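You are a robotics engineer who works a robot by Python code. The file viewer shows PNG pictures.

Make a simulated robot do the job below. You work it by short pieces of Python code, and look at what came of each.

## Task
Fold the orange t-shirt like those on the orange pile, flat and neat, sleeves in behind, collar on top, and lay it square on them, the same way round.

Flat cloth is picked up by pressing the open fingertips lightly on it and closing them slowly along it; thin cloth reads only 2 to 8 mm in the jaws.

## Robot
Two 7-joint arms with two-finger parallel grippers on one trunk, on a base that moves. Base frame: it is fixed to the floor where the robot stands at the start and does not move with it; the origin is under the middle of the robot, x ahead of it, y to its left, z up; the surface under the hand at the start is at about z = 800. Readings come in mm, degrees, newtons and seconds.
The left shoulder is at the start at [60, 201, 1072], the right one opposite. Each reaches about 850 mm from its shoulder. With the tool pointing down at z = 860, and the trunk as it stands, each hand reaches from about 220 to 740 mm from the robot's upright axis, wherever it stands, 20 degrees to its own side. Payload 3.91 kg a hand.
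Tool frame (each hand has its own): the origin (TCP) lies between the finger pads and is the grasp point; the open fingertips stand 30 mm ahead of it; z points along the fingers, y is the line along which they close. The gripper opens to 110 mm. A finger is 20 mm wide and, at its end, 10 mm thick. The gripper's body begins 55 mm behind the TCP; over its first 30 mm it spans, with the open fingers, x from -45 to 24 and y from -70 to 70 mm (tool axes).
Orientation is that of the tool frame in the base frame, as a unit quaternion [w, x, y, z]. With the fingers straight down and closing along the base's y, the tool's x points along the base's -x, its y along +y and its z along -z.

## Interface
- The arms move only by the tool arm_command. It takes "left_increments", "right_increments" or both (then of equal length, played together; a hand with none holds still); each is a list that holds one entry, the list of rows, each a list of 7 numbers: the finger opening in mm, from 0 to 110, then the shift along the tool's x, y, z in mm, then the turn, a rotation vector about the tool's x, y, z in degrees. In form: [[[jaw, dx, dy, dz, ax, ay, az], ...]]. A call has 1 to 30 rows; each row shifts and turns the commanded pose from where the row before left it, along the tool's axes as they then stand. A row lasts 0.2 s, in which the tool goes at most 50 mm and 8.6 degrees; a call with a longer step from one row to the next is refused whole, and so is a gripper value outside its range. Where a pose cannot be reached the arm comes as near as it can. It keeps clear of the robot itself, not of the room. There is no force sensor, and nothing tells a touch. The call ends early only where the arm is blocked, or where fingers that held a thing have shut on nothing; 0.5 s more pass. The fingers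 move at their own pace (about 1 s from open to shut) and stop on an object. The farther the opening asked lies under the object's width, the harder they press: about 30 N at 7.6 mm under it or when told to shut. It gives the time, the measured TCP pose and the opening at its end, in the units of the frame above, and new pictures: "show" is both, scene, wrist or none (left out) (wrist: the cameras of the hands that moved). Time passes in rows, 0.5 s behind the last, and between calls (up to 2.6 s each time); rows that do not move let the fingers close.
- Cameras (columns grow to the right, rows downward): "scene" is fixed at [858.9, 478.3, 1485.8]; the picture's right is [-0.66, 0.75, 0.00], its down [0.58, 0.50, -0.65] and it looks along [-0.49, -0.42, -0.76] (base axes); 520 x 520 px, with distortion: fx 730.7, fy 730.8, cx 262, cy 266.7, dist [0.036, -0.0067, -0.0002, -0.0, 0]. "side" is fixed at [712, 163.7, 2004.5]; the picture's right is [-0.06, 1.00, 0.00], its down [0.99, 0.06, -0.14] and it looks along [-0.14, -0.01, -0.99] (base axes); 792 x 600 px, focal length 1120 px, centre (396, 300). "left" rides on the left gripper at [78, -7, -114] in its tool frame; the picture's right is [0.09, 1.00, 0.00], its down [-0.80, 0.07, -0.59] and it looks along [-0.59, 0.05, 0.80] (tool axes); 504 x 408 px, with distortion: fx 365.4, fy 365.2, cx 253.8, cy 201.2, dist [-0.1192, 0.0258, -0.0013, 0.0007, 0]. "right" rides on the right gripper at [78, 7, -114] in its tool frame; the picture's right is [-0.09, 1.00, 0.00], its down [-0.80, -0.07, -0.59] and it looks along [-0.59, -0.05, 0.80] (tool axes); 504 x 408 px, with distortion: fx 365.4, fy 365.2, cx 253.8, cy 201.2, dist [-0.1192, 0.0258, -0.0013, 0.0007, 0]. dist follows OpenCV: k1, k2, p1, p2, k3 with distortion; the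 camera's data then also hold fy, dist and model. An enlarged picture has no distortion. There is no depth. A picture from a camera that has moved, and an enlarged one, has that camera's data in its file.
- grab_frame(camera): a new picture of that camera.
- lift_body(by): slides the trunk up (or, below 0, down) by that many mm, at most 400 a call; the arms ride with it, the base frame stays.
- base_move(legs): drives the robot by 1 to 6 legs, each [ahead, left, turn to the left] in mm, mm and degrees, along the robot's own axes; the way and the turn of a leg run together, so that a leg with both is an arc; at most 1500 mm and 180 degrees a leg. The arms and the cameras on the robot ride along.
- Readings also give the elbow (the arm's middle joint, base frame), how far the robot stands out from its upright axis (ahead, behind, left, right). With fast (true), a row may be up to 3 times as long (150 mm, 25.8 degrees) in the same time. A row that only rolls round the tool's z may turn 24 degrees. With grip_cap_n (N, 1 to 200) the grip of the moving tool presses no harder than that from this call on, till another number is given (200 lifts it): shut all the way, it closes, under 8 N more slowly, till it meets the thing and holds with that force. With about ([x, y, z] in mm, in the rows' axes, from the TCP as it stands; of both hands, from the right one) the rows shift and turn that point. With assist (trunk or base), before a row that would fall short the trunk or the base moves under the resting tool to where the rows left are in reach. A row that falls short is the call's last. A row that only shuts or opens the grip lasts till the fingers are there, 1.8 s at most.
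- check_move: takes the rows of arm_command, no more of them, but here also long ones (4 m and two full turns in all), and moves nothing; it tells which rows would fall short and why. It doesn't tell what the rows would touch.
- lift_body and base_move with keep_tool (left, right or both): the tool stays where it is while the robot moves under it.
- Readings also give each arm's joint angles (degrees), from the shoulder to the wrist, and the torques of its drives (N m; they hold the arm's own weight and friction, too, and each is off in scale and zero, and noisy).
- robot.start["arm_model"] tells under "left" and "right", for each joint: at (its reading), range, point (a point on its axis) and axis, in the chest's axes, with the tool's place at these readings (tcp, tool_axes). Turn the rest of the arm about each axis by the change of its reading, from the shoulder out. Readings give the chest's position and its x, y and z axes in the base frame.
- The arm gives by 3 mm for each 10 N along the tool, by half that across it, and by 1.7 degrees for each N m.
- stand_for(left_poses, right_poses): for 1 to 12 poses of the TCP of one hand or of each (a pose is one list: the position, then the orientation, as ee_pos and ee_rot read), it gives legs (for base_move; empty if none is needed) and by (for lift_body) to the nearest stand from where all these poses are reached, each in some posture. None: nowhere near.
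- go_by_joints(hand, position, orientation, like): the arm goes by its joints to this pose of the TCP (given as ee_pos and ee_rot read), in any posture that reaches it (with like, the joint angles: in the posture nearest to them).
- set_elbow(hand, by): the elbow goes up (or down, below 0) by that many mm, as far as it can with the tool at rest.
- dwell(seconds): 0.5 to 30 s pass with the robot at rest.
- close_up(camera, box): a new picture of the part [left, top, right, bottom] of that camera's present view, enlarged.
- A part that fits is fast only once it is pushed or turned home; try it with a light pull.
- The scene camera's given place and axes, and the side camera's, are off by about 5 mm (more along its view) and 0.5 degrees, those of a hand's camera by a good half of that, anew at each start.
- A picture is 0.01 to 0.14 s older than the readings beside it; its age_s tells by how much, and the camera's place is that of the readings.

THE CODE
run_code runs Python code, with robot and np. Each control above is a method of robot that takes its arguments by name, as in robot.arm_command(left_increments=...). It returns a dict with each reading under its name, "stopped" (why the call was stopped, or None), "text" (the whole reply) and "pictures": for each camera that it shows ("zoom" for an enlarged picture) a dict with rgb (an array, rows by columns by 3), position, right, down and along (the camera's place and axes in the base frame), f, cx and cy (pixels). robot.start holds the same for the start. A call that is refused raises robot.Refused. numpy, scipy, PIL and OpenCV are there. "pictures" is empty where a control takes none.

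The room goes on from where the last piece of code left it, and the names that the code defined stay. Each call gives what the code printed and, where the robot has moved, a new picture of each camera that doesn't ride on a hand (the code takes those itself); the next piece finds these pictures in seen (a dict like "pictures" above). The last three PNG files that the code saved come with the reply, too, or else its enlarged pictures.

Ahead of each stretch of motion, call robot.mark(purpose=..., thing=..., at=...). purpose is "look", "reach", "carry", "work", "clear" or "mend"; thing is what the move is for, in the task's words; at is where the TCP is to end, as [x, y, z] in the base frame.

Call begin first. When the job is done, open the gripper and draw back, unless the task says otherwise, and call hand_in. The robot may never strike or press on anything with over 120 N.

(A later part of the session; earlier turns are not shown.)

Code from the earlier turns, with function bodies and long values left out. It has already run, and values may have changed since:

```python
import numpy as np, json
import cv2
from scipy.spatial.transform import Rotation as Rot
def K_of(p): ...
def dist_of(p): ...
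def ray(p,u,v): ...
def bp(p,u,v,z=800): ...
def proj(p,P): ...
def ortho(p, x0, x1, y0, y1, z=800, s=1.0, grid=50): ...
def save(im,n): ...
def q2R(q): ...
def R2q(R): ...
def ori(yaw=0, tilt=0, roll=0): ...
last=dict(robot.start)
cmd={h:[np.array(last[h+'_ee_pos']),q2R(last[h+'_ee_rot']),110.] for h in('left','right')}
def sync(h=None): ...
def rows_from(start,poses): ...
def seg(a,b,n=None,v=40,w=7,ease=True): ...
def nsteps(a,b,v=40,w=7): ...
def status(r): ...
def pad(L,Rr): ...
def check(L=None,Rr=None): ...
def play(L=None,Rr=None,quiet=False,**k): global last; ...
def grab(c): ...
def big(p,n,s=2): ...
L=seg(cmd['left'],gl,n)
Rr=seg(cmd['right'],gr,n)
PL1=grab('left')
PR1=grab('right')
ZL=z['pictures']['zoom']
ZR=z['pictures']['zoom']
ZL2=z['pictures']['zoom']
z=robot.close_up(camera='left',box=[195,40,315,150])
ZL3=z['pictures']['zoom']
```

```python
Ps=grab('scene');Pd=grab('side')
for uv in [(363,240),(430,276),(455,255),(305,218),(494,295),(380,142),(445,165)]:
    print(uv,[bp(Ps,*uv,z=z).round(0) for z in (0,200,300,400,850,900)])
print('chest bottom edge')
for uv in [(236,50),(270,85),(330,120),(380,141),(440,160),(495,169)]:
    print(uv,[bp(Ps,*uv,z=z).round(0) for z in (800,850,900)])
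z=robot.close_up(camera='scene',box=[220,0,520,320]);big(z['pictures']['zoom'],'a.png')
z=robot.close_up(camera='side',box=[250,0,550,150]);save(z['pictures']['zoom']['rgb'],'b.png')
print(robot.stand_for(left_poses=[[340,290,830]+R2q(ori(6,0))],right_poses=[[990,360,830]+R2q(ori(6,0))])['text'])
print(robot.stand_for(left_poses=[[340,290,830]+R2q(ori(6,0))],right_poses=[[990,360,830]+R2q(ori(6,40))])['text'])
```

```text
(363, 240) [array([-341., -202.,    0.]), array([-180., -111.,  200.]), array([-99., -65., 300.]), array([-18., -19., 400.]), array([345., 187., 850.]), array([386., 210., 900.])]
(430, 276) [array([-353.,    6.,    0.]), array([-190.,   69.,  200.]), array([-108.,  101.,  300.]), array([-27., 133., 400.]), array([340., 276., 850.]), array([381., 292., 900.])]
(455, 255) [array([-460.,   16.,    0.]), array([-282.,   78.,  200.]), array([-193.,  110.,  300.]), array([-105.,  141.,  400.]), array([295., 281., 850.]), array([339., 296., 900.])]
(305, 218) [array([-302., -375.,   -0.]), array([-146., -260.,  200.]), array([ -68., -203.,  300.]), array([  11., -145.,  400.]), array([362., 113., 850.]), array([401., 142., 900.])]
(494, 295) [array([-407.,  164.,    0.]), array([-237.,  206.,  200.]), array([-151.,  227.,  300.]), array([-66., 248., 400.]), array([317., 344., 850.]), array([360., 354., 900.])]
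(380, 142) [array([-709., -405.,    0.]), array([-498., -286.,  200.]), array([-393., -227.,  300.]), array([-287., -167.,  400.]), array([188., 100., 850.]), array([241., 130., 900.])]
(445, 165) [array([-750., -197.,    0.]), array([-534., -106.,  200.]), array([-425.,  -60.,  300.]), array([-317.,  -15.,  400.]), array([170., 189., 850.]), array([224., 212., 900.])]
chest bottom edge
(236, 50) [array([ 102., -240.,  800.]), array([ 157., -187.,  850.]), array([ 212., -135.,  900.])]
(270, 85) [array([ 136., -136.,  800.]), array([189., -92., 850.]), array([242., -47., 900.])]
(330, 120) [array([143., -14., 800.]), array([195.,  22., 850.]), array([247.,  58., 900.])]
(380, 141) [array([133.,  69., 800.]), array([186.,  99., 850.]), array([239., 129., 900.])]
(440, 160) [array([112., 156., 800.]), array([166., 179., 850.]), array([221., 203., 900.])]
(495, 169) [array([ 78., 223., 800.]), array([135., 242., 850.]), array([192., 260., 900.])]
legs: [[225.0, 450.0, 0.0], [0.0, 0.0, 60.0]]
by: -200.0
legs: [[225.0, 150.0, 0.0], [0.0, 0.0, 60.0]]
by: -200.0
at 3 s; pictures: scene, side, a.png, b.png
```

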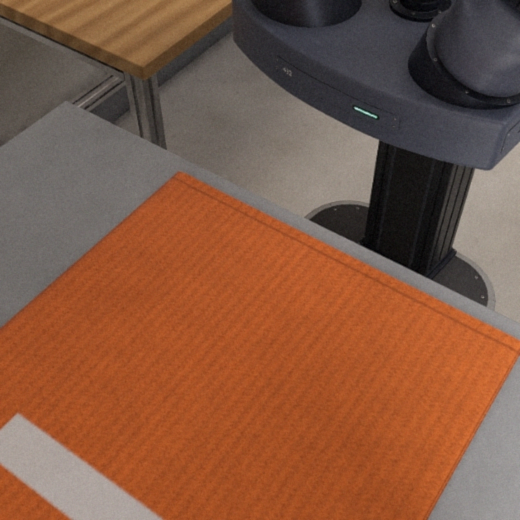

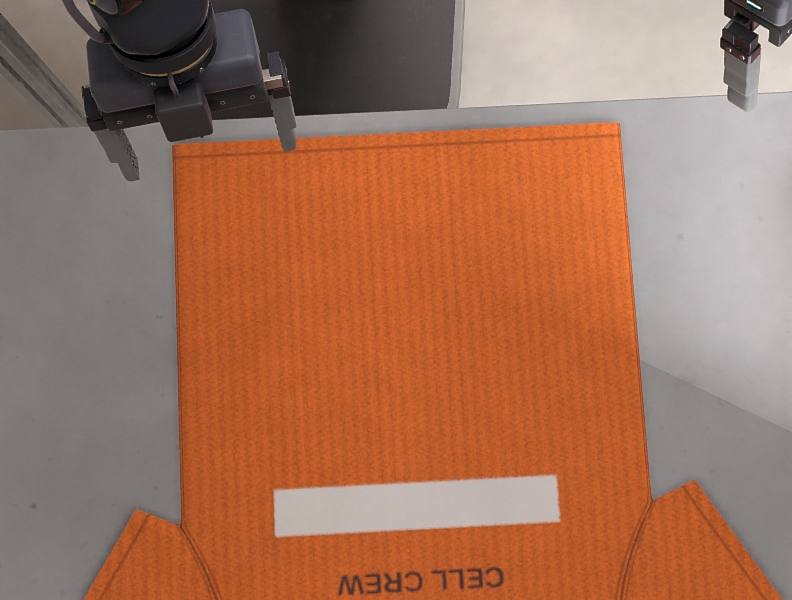

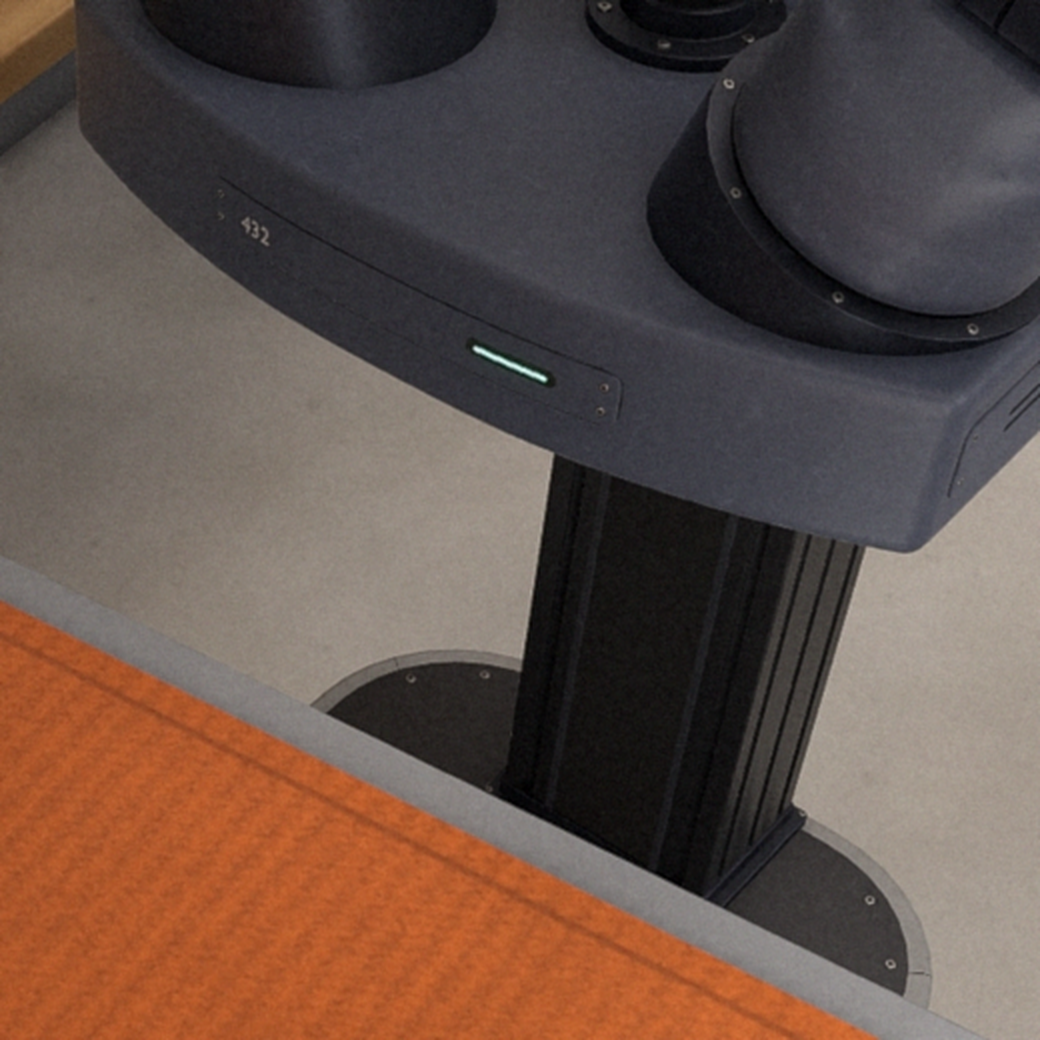

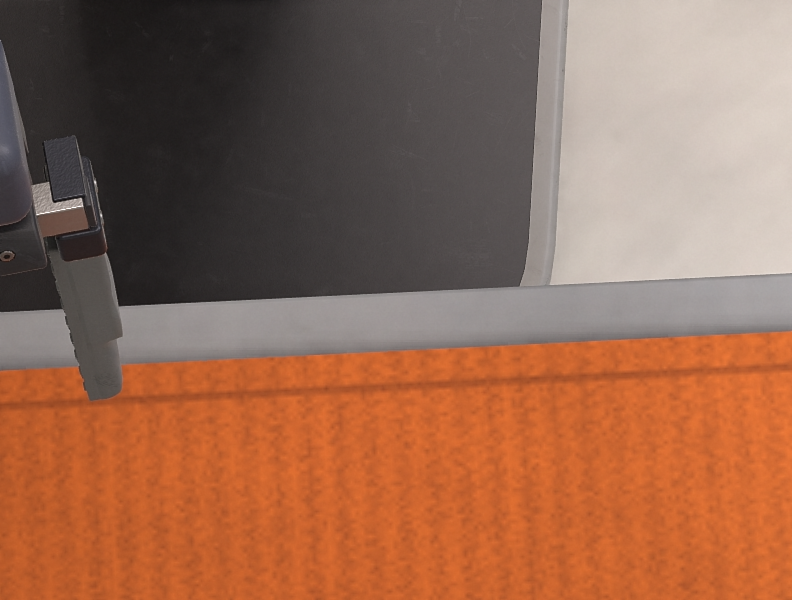

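```python
TH=np.radians(6.3);O=np.array([346.,144.,0]);EU=np.array([np.cos(TH),np.sin(TH),0]);EV=np.array([-np.sin(TH),np.cos(TH),0]);EZ=np.array([0,0,1.])
def W(u,v,z): return O+u*EU+v*EV+z*EZ
def UV(P): d=np.asarray(P,float)-O; return np.array([d@EU,d@EV,d[2]])
def orthoT(p,u0,u1,v0,v1,z=802,s=1.0,grid=50):
    us=np.arange(u1,u0,-1/s);vs=np.arange(v1,v0,-1/s)
    U,V=np.meshgrid(us,vs,indexing='ij')
    P=O+U.reshape(-1,1)*EU+V.reshape(-1,1)*EV+z*EZ
    uv=proj(p,P).astype(np.float32)
    im=cv2.remap(np.ascontiguousarray(p['rgb']),uv[:,0].reshape(U.shape),uv[:,1].reshape(U.shape),cv2.INTER_CUBIC)
    if grid:
        ov=im.copy()
        gu=range(int(np.ceil(u0/grid))*grid,int(u1)+1,grid);gv=range(int(np.ceil(v0/grid))*grid,int(v1)+1,grid)
        for x in gu: r=int(round((u1-x)*s));cv2.line(ov,(0,r),(im.shape[1],r),(0,255,255),1)
        for y in gv: c=int(round((v1-y)*s));cv2.line(ov,(c,0),(c,im.shape[0]),(0,255,255),1)
        im=cv2.addWeighted(im,.75,ov,.25,0)
        for x in gu: cv2.putText(im,str(x),(2,int((u1-x)*s)-2),0,.4,(255,255,255),1)
        for y in gv: cv2.putText(im,str(y),(int((v1-y)*s)+2,12),0,.4,(255,255,255),1)
    return im
save(orthoT(PR1,250,780,-480,450,s=1.2),'a.png')
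save(orthoT(PL1,-60,480,380,900,z=833,s=1.8),'b.png')
save(orthoT(Pd,-100,560,-480,480,s=1.2),'c.png')
# wooden table's leg
def az(p,u,v):
    d=ray(p,u,v);return np.array(p['position'][:2]),d[:2]/np.linalg.norm(d[:2])
o1,d1=az(Ps,146,110);o2,d2=az(Pd,35,65)
t=np.linalg.solve(np.stack([d1,-d2],1),o2-o1);leg=o1+t[0]*d1;print('leg',leg,UV([*leg,0]))
for z in(700,750,800): print(z,[UV(bp(Ps,*uv,z=z)).round(0) for uv in[(146,66),(0,2),(230,8)]])
```

```text
leg [ 219.59337422 -346.45538825] [-179.46303469 -473.62236231    0.        ]
700 [array([-271., -551.,  700.]), array([-268., -931.,  700.]), array([-517., -542.,  700.])]
750 [array([-219., -498.,  750.]), array([-217., -854.,  750.]), array([-449., -490.,  750.])]
800 [array([-167., -446.,  800.]), array([-165., -777.,  800.]), array([-381., -438.,  800.])]
at 3 s; pictures: a.png, b.png, c.png
```

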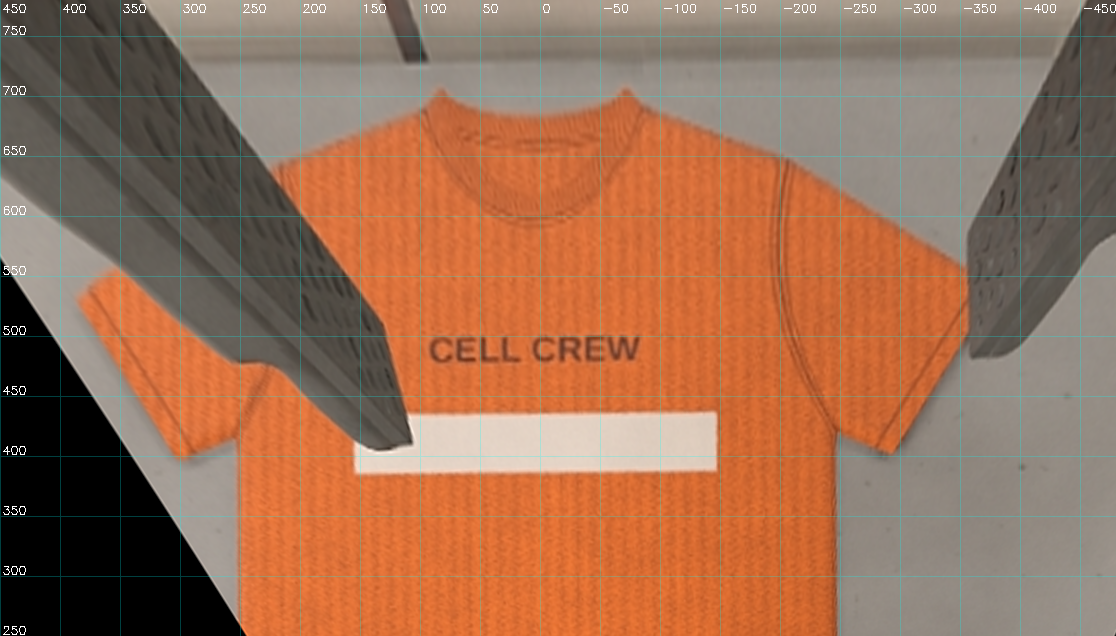

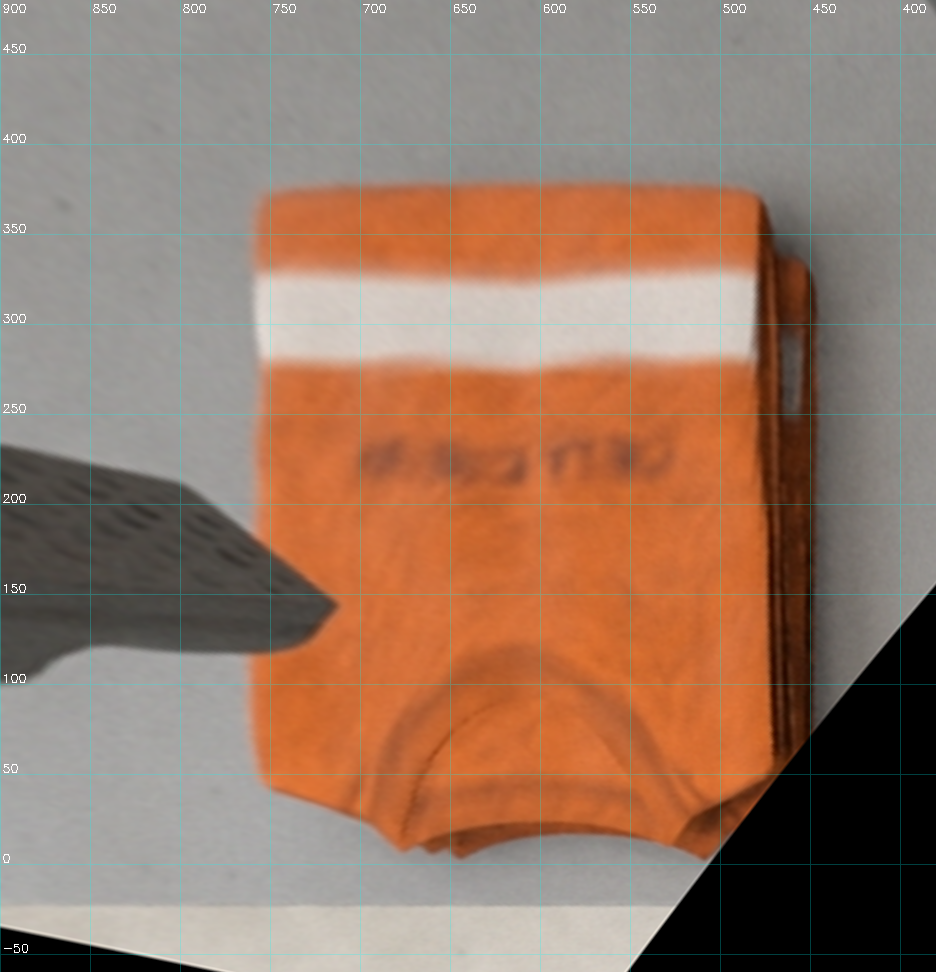

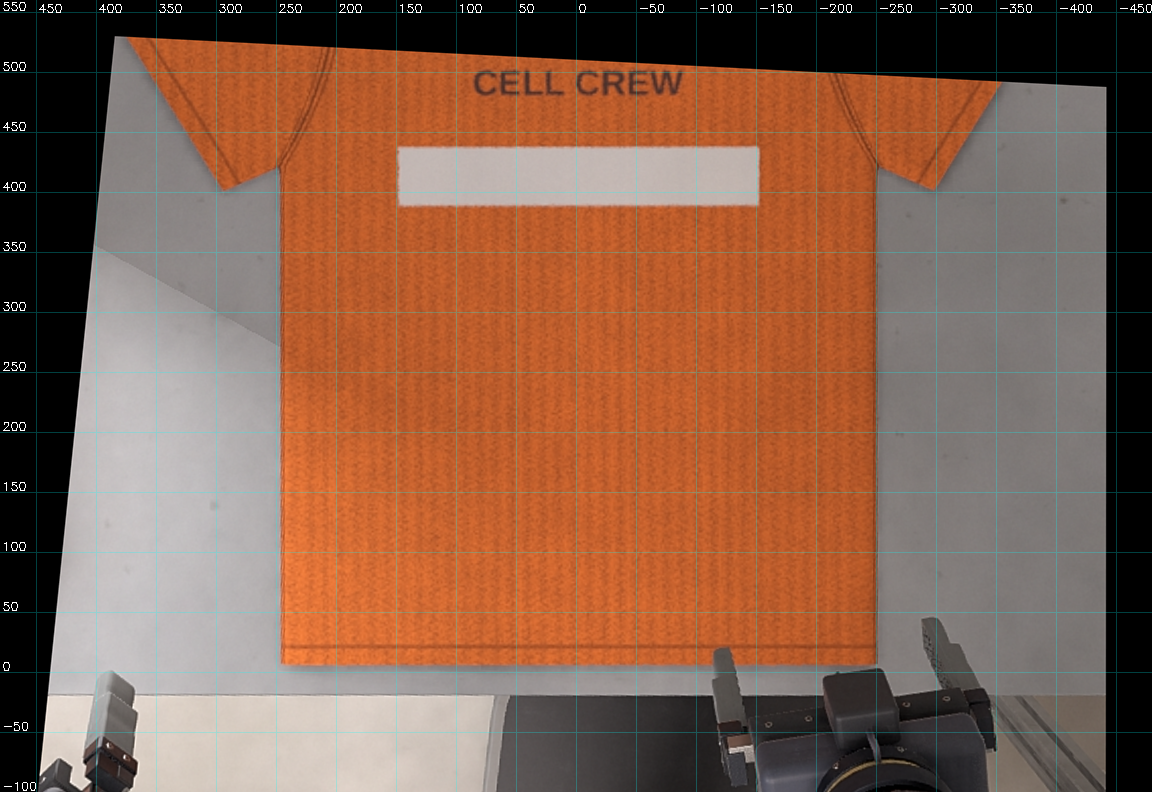

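```python
AM=robot.start['arm_model']
def rotv(a,t):
    a=a/np.linalg.norm(a);Kx=np.array([[0,-a[2],a[1]],[a[2],0,-a[0]],[-a[1],a[0],0]]);return np.eye(3)+np.sin(t)*Kx+(1-np.cos(t))*Kx@Kx
MOD={h:dict(at=np.array(AM[h]['at']),rng=np.array(AM[h]['range']),pt=np.array(AM[h]['point']),ax=np.array(AM[h]['axis']),tcp=np.array(AM[h]['tcp']),R=np.array(AM[h]['tool_axes']).T) for h in('left','right')}
def fk(h,q):
    m=MOD[h];R=np.eye(3);t=np.zeros(3);pts=[];axs=[]
    for i in range(7):
        pts.append(R@m['pt'][i]+t);axs.append(R@m['ax'][i])
        Ri=rotv(m['ax'][i],np.radians(q[i]-m['at'][i]));ti=m['pt'][i]-Ri@m['pt'][i]
        t=R@ti+t;R=R@Ri
    return R@m['tcp']+t,R@m['R'],np.array(pts),np.array(axs)
def chestT(stand):
    # stand = (u,v,heading relative to the table, chest z)
    p=W(stand[0],stand[1],stand[3]);R=Rot.from_euler('z',stand[2]+6.3,degrees=True).as_matrix();return p,R
def ik(h,P,Rt,stand,q0,iters=80,null=0.3):
    c,Rc=chestT(stand);Pl=Rc.T@(np.array(P)-c);Rl=Rc.T@Rt;q=np.array(q0,float);m=MOD[h];mid=m['rng'].mean(1);half=(m['rng'][:,1]-m['rng'][:,0])/2
    for it in range(iters):
        p,R,pts,axs=fk(h,q)
        e=np.r_[Pl-p,200*Rot.from_matrix(Rl@R.T).as_rotvec()]
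        J=np.r_[np.cross(axs,p-pts).T,200*axs.T]
        if np.linalg.norm(e)<.3 and it>5: break
        Ji=J.T@np.linalg.inv(J@J.T+200*np.eye(6));dq=np.degrees(Ji@e)
        g=-((q-mid)/half)**3*null*10
        dq+=(np.eye(7)-Ji@J)@g
        s=np.abs(dq).max()
        if s>10:dq*=10/s
        q=np.clip(q+dq,m['rng'][:,0]+2,m['rng'][:,1]-2)
    p,R,pts,axs=fk(h,q)
    err=np.linalg.norm(np.r_[Pl-p,200*Rot.from_matrix(Rl@R.T).as_rotvec()])
    return q,err,(Rc@pts.T).T+c
def oT(yaw=0,tilt=0,roll=0): return ori(6.3+yaw,tilt,roll)
for h in('left','right'):
    p,R,pts,_=fk(h,last[h+'_joint angles']);print(p+np.array(last['chest position']),last[h+'_ee_pos'])
    print(np.linalg.norm(pts[3]-pts[1]),np.linalg.norm(pts[5]-pts[3]),np.linalg.norm(p-pts[5]))
    print(np.linalg.norm(fk(h,[0,0,0,2,0,0,0])[2][5]-pts[1]))
print(UV([0,0,0]))
def tcp_for_tip(tip,R): return np.array(tip)-30*R[:,2]
QL=MOD['left']['at'];QR=MOD['right']['at']
for stand in [(-230,0,0,1140),(-230,0,-30,1140),(-200,0,-45,1140),(-160,0,-60,1140),(-260,0,-45,1140)]:
  print('stand',stand)
  for z,tl in [(800,20),(800,35),(1000,45),(1200,60),(1360,75)]:
    s=''
    for v in range(-600,501,50):
        R=oT(0,tl);q,e,_=ik('left',tcp_for_tip(W(630,v,z),R),R,stand,QL,iters=40)
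        s+='#' if e<2 else '.'
    print(z,tl,s)
```

```text
[ 376.25553166  438.14896477 1233.27439115] [378.1, 439.1, 1231.0]
337.97838652322525 311.95970900573514 205.0028308932409
649.8387219719284
[ 477.70941976    8.65204465 1201.78801571] [479.3, 9.8, 1200.1]
337.993282791717 312.02820370008664 205.00063256135303
649.9204732878421
[-359.71223138 -105.16230595    0.        ]
stand (-230, 0, 0, 1140)
800 20 .......................
800 35 .......................
1000 45 ..............#####....
1200 60 .............#######...
1360 75 ..............#####....
stand (-230, 0, -30, 1140)
800 20 .............#####.....
800 35 ..........###########..
1000 45 ........###############
1200 60 ........###############
1360 75 .........#############.
stand (-200, 0, -45, 1140)
800 20 .........###########...
800 35 .......###############.
1000 45 ......#################
1200 60 ......#################
1360 75 ......#################
stand (-160, 0, -60, 1140)
800 20 ......###############..
800 35 .....#################.
1000 45 ....###################
1200 60 ....###################
1360 75 ....###################
stand (-260, 0, -45, 1140)
800 20 ............#####......
800 35 .........###########...
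1000 45 .......###############.
1200 60 .......###############.
1360 75 ........#############..
at 3 s; pictures: none, as the robot has not moved
```

```python
def toRobot(P,stand):
    c,Rc=chestT(stand);return Rc.T@(np.array(P)-c)
def chest_clear(P,R,stand):
    # least horizontal gap between gripper points and the chest's front
    pts=[P+R@np.array(a) for a in [(0,0,30),(24,70,-55),(24,-70,-55),(-45,70,-85),(-45,-70,-85),(100,25,-114),(100,-25,-114),(0,55,-205),(0,-55,-205),(55,0,-205),(-55,0,-205)]]
    g=1e3
    for p in pts:
        l=toRobot(p,stand);xf=165-45*(min(abs(l[1]),230)/230)**2
        d=l[0]-xf if abs(l[1])<230 else np.hypot(max(l[0]-120,0),abs(l[1])-230)
        g=min(g,d)
    return g
vs=list(range(-700,-99,50));print(vs)
for stand in [(-200,0,-45,1142),(-160,0,-60,1142),(-130,0,-65,1142),(-110,0,-70,1142)]:
  print('stand',stand)
  for name,uf,un,z,tl,ro,rn in [('pick',650,22,800,30,0,0),('top',590,-38,1330,50,-45,-35),('mid',590,-38,1070,40,-35,-20),('end',590,-38,812,30,-25,-20)]:
    s='';t=''
    for v in vs:
        R=oT(0,tl,ro);q,e,_=ik('left',tcp_for_tip(W(uf,v,z),R),R,stand,QL,iters=40);s+='#' if e<2 else '.'
        R=oT(0,0,rn);P=tcp_for_tip(W(un,v,z),R);q,e,_=ik('right',P,R,stand,QR,iters=40);t+=('#' if chest_clear(P,R,stand)>25 else 'c') if e<2 else '.'
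    print('  ',name.ljust(5),s,t)
```

```text
[-700, -650, -600, -550, -500, -450, -400, -350, -300, -250, -200, -150, -100]
stand (-200, 0, -45, 1142)
   pick  ..........### ###########cc
   top   ......####### #########c...
   mid   .....######## #########cccc
   end   .......###### #########cccc
stand (-160, 0, -60, 1142)
   pick  .......###### ###########cc
   top   ....######### ########ccc..
   mid   ...########## #########cccc
   end   ....######### #########cccc
stand (-130, 0, -65, 1142)
   pick  ......####### ##########ccc
   top   ...########## ########ccc..
   mid   ..########### #########cccc
   end   ...########## #########cccc
stand (-110, 0, -70, 1142)
   pick  .....######## .#########ccc
   top   ...########## #######ccccc.
   mid   ..########### ########ccccc
   end   ...########## ########ccccc
at 3 s; pictures: none, as the robot has not moved
```

```python
def upd(r):
    global last
    last=r;sync()
def stand_now():
    c=np.array(last['chest position']);ax=np.array(last['chest axes'][0]);hd=np.degrees(np.arctan2(ax[1],ax[0]))-6.3
    u,v,z=UV(c);return (u,v,hd,z)
def leg_to(u,v,hd,frm=None):
    s=frm or stand_now();d=np.array([u-s[0],v-s[1]]);a=np.radians(s[2]);th=np.radians(hd-s[2])
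    loc=np.array([[np.cos(a),np.sin(a)],[-np.sin(a),np.cos(a)]])@d
    if abs(th)>1e-4:
        M=np.array([[np.sin(th),-(1-np.cos(th))],[1-np.cos(th),np.sin(th)]])/th;loc=np.linalg.solve(M,loc)
    return [float(loc[0]),float(loc[1]),float(np.degrees(th))]
robot.mark(purpose='reach',thing='orange t-shirt, right fold line at shoulder and hem',at=W(650,-140,830).round().tolist())
r=robot.lift_body(by=72);upd(r);print(stand_now(),r['trunk travel left (down, up)'])
lg=leg_to(-360,150,-65);print(lg)
r=robot.base_move(legs=[lg]);upd(r);status(r);print(stand_now(),r['stands out'])
PR2=grab('right');PL2=grab('left');big(PR2,'r.png');big(PL2,'l.png')
```

```text
(np.float64(-358.02313297589245), np.float64(-104.44331598588022), np.float64(-6.3), np.float64(1144.2)) [-588.0, 2.0]
[-156.66649832086767, 214.8816496047191, -58.7]
t 7.7 stopped None robot [-30.9, 251.0, -59.3] chest [-28.9, 249.3, 1144.2]
  left [540.5, 149.8, 1303.4] err [0. 0. 0.] ang 0.0 w 110.0 q [5.2, -5.0, -4.7, 84.5, -32.4, 80.6, 37.5] elb [255.0, 385.0, 1462.0]
  right [223.2, -156.6, 1272.5] err [0. 0. 0.] ang 0.0 w 110.0 q [-32.6, 28.1, 10.3, 73.3, -27.8, 77.8, 29.7] elb [-122.0, -31.0, 1454.0]
(np.float64(-361.0809392422598), np.float64(145.8034818374633), np.float64(-65.4413876448858), np.float64(1144.2)) [510.0, 290.0, 500.0, 300.0]
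at 8 s; pictures: scene, side, r.png, l.png
```

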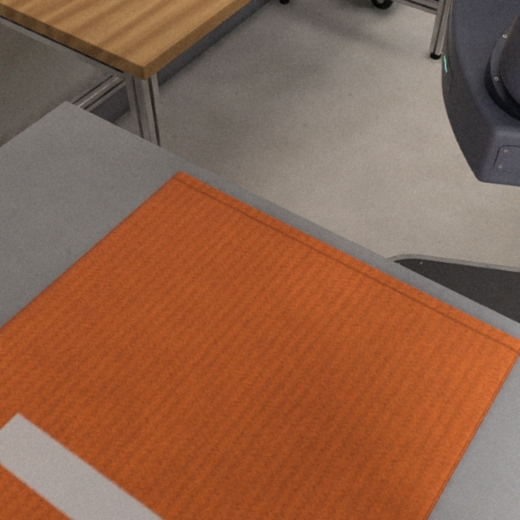

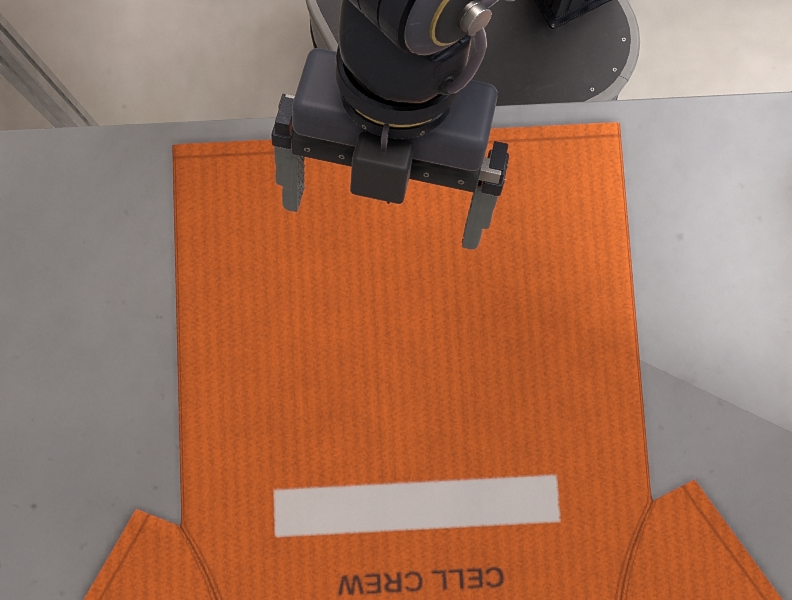

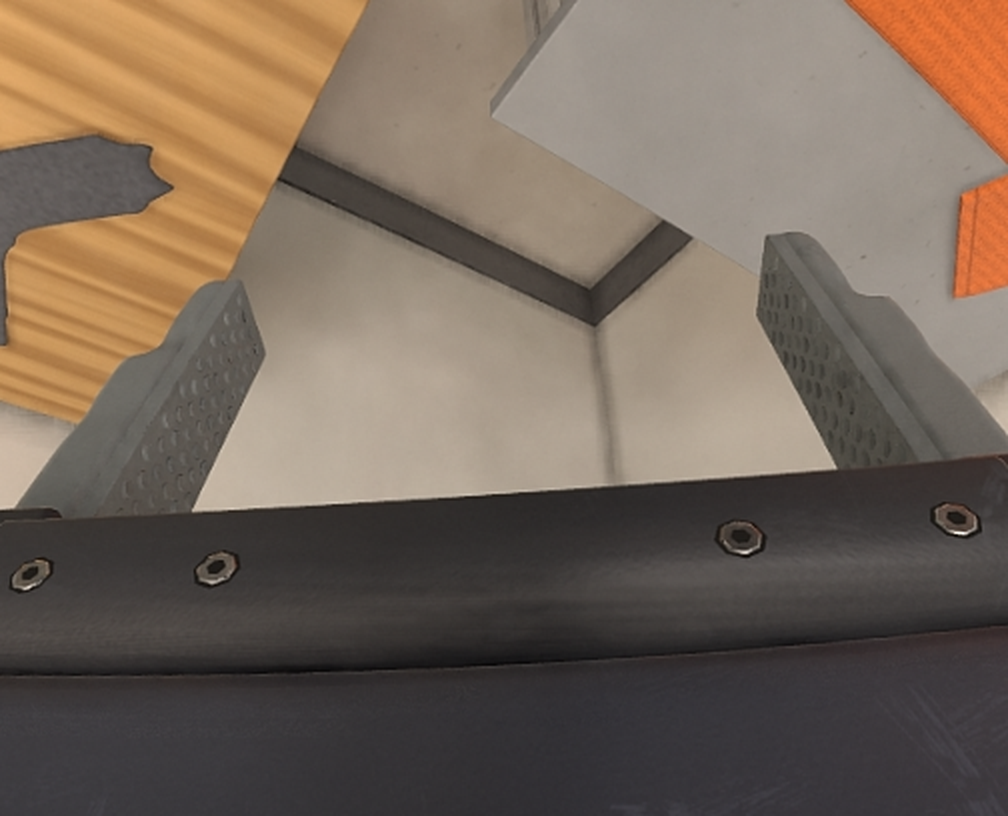

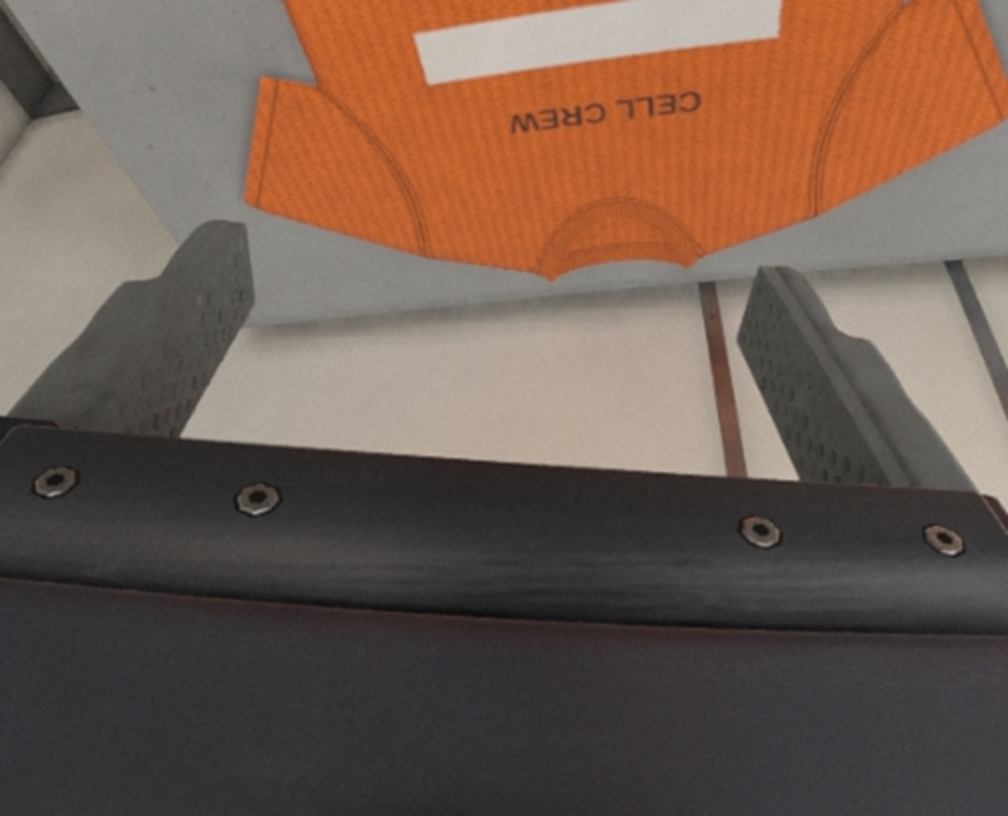

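```python
def tipW(u,v,z,R): return W(u,v,z)-30*R[:,2]
def pose(u,v,z,yaw=0,tilt=0,roll=0,j=None):
    R=oT(yaw,tilt,roll);return (tipW(u,v,z,R),R,j)
def both(gl,gr,v=40,w=7,n=None):
    n=n or max(len(seg(cmd['left'],gl,v=v,w=w)),len(seg(cmd['right'],gr,v=v,w=w)))
    return seg(cmd['left'],gl,n),seg(cmd['right'],gr,n)
gl=pose(300,-40,1280,-5,66,0,110);gr=pose(-215,-140,1060,0,0,0,110)
L,Rr=both(gl,gr);c=check(L,Rr)
if c.get('every row is in reach') is not None or 'every row is in reach' in c['text']:
    robot.mark(purpose='look',thing='free room above and under the table',at=gl[0].round().tolist())
    play(L,Rr)
    PR3=grab('right');PL3=grab('left');big(PR3,'r.png');big(PL3,'l.png')
```

```text
every row is in reach
t 10.4 stopped None robot [-31.0, 250.9, -59.3] chest [-28.7, 249.4, 1144.2]
  left [621.5, 136.7, 1291.9] err [ 0.3  0.2 -0.3] ang 0.1 w 110.0 q [9.6, -3.5, -0.1, 107.0, -92.2, 53.1, 92.2] elb [259.0, 377.0, 1462.1]
  right [147.5, -18.6, 1089.7] err [-0.2  0.1 -0.3] ang 0.3 w 110.0 q [-28.3, 28.5, 20.0, 110.9, -26.7, 60.1, -1.0] elb [-125.0, -42.0, 1450.0]
at 10 s; pictures: scene, side, r.png, l.png
```

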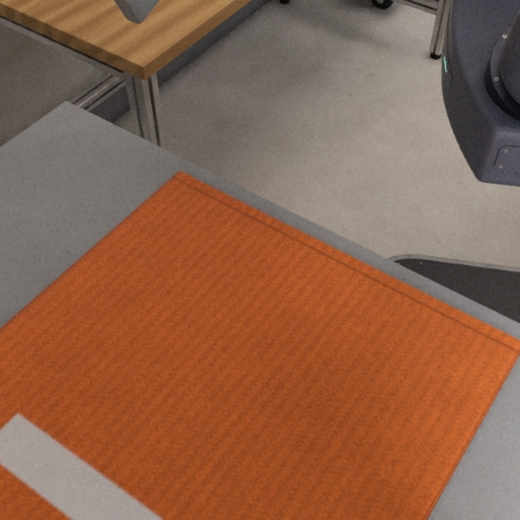

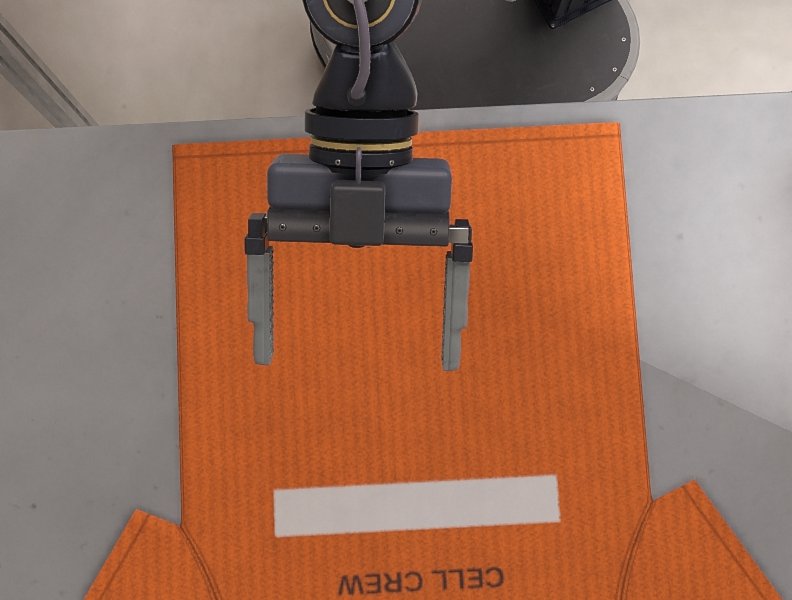

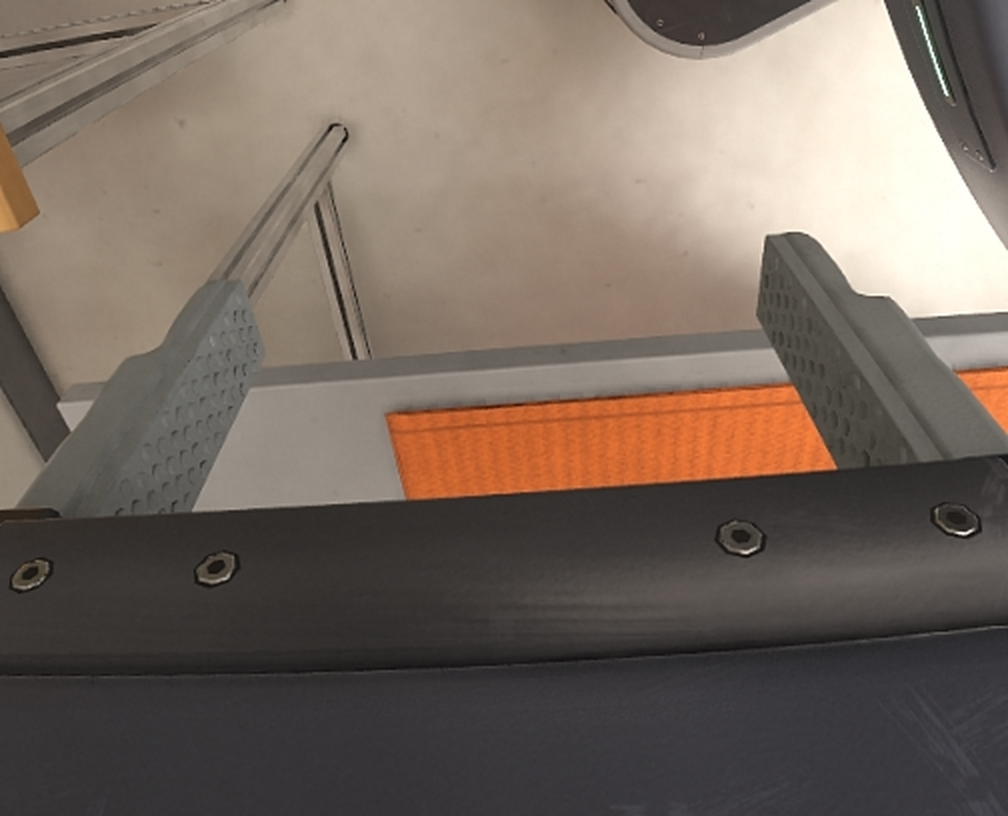

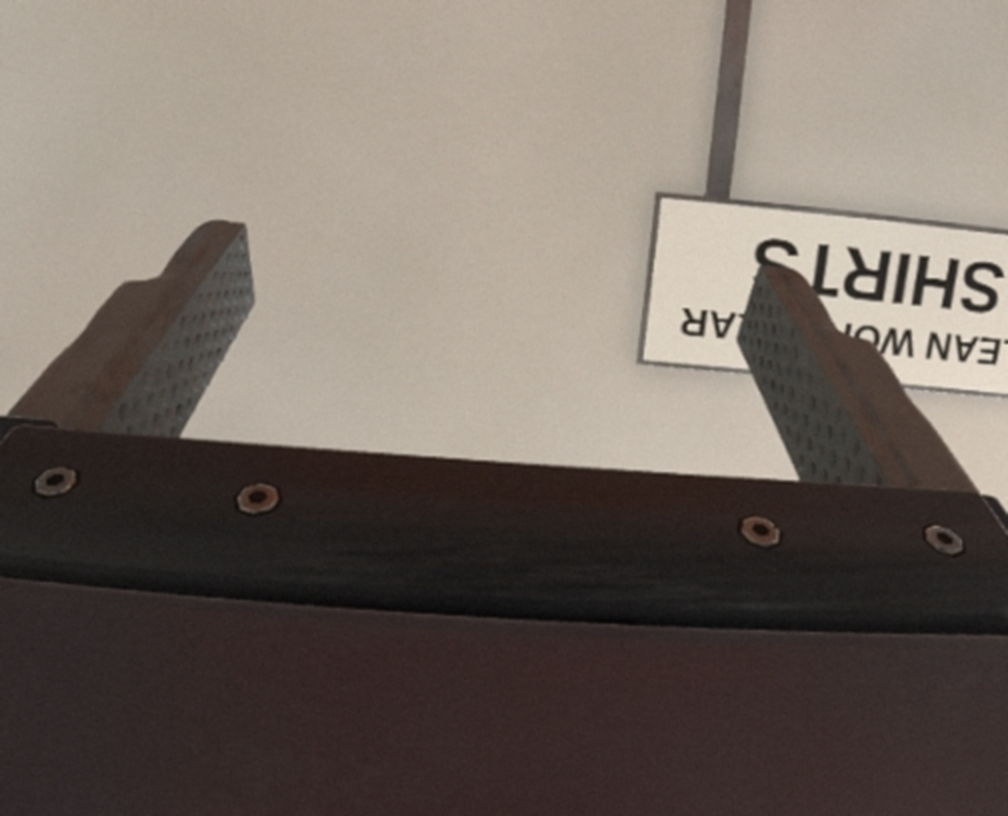

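```python
robot.mark(purpose='reach',thing='orange t-shirt, right fold line at shoulder and hem',at=W(650,-140,830).round().tolist())
lg=leg_to(-132,140,-65.4);lg[2]=0.0;print(lg)
r=robot.base_move(legs=[lg]);upd(r);status(r);print(stand_now(),r['stands out'],r['text'][:200])
gl=pose(645,-140,850,0,28,0,50);gr=pose(24,-140,850,0,0,0,50)
L,Rr=both(gl,gr);c=check(L,Rr)
if r['stopped'] is None and 'every row is in reach' in c['text']:
    play(L,Rr)
    PR4=grab('right');PL4=grab('left');big(PR4,'r.png');big(PL4,'l.png')
```

```text
[100.61084264936977, 205.65519153638365, 0.0]
t 12.4 stopped None robot [193.4, 271.4, -59.1] chest [196.9, 267.1, 1144.1]
  left [847.4, 156.8, 1291.6] err [0. 0. 0.] ang 0.0 w 110.0 q [9.6, -3.6, -0.2, 107.0, -92.1, 53.0, 92.1] elb [484.0, 396.0, 1462.0]
  right [374.4, -0.3, 1089.9] err [0. 0. 0.] ang 0.0 w 110.0 q [-28.3, 28.7, 20.1, 110.7, -26.6, 60.4, -1.1] elb [102.0, -25.0, 1449.0]
(np.float64(-134.6912847630596), np.float64(138.7179794002075), np.float64(-65.25665376520337), np.float64(1144.1)) [500.0, 290.0, 560.0, 300.0] time: 12.4
left_ee_pos: [847.4, 156.8, 1291.6]
left_ee_rot: [0.543, -0.011, 0.84, 0.009]
left_width: 110.0
left_joint angles: [9.6, -3.6, -0.2, 107.0, -92.1, 53.0, 92.1]
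left_joint torques: [-2.27, -1
every row is in reach
t 16.4 stopped None robot [193.2, 271.4, -59.1] chest [197.5, 266.5, 1143.8]
  left [989.5, 73.6, 876.7] err [ 1.  -0.5  0.2] ang 0.2 w 50.1 q [35.1, 59.1, 5.4, 60.5, -62.1, 37.9, 72.8] elb [706.0, 228.0, 1250.0]
  right [384.9, 7.3, 879.8] err [-0.3 -0.2 -0.2] ang 0.2 w 49.7 q [-34.5, 58.5, 2.8, 114.8, -45.7, 26.2, 15.4] elb [255.0, -43.0, 1366.0]
at 16 s; pictures: scene, side, r.png, l.png
```

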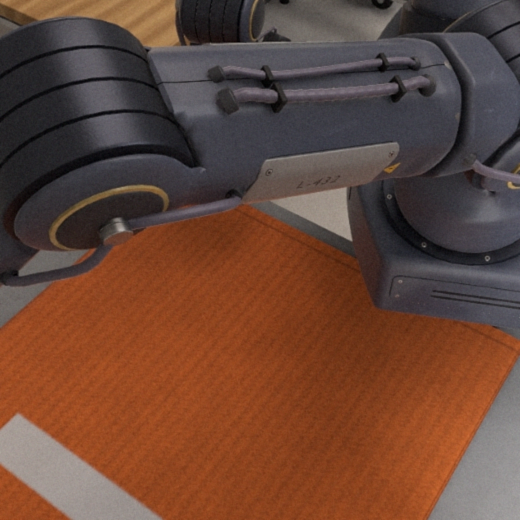

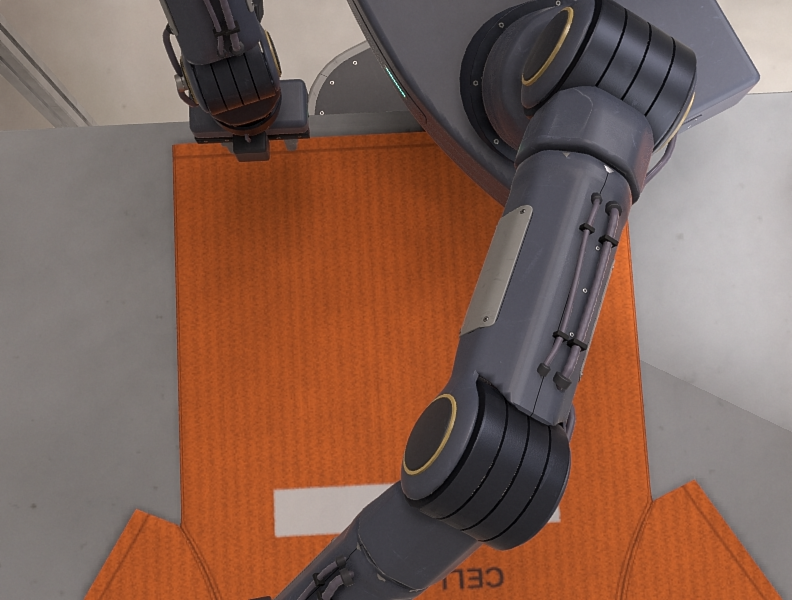

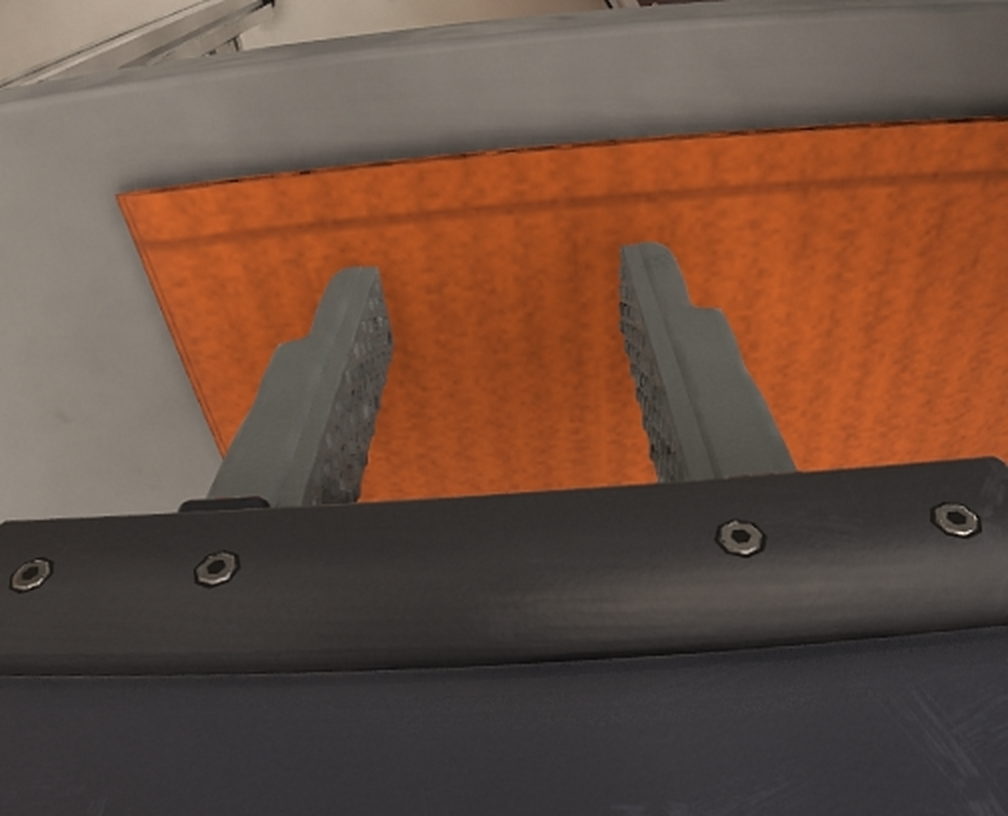

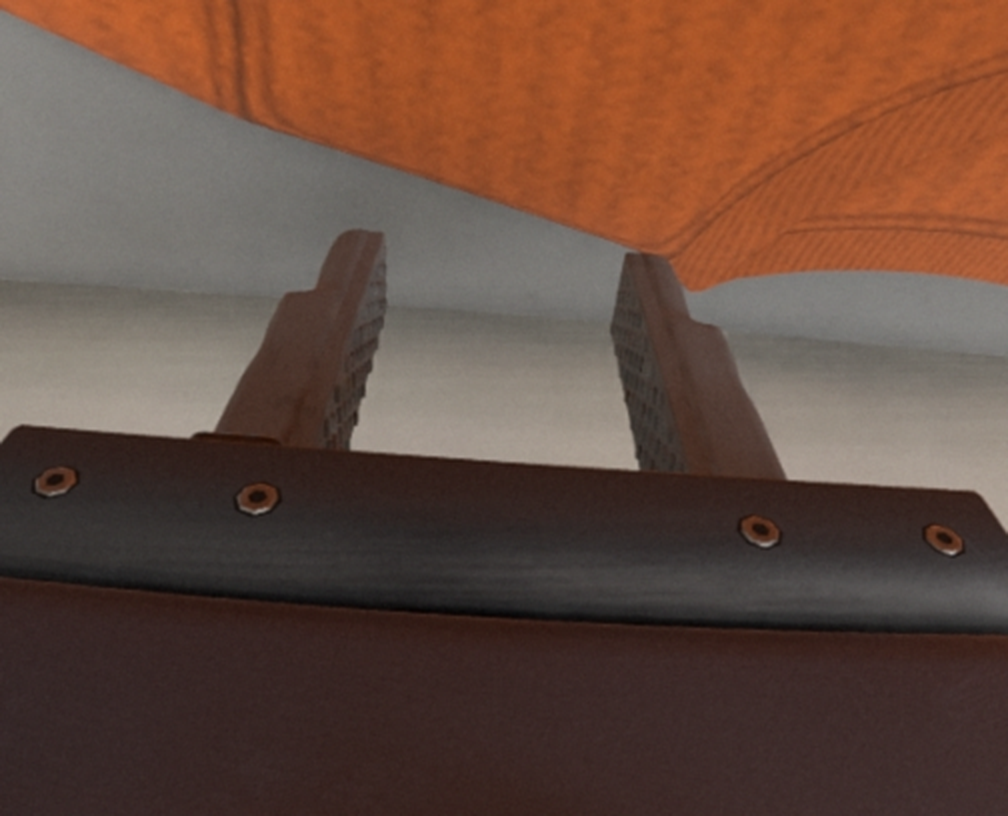

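```python
def tri(obs):
    A=np.zeros((3,3));b=np.zeros(3);Ls=[]
    for p,u,v in obs:
        d=ray(p,u,v);d/=np.linalg.norm(d);M=np.eye(3)-np.outer(d,d);o=np.array(p['position'],float);A+=M;b+=M@o;Ls.append((M,o))
    X=np.linalg.solve(A,b);return UV(X).round(1),[round(float(np.linalg.norm(M@(X-o))),1) for M,o in Ls]
h=lambda x:(x+.5)/2-.5
print('hem corner',tri([(PR3,h(386),h(413)),(PR4,h(117),h(195))]),tri([(PR3,h(386),h(413)),(PR4,h(117),h(195)),(Pd,173,144.5),(Ps,179,171)]))
print('collar tip',tri([(PL2,h(552),h(282)),(PL4,h(697),h(292))]),tri([(PL2,h(552),h(282)),(PL4,h(697),h(292)),(PR1,h(531),h(427))]))
print('shoulder',tri([(PL2,h(425),h(257)),(PL4,h(246),h(119))]))
save(orthoT(PL4,560,740,-260,-20,s=4,grid=20),'a.png')
save(orthoT(PR4,-40,100,-280,0,s=4,grid=20),'b.png')
save(orthoT(PL2,350,760,-420,420,s=1.3),'c.png')
```

```text
hem corner (array([   4.3, -244.8,  806.2]), [1.0, 1.0]) (array([   4.3, -245. ,  806.6]), [1.4, 0.7, 5.4, 4.9])
collar tip (array([707.2, -72.9, 798.4]), [1.3, 1.3]) (array([706.1, -73.2, 800.9]), [2.5, 0.9, 2.5])
shoulder (array([ 621.5, -198.4,  823.2]), [1.7, 1.7])
at 16 s; pictures: a.png, b.png, c.png
```

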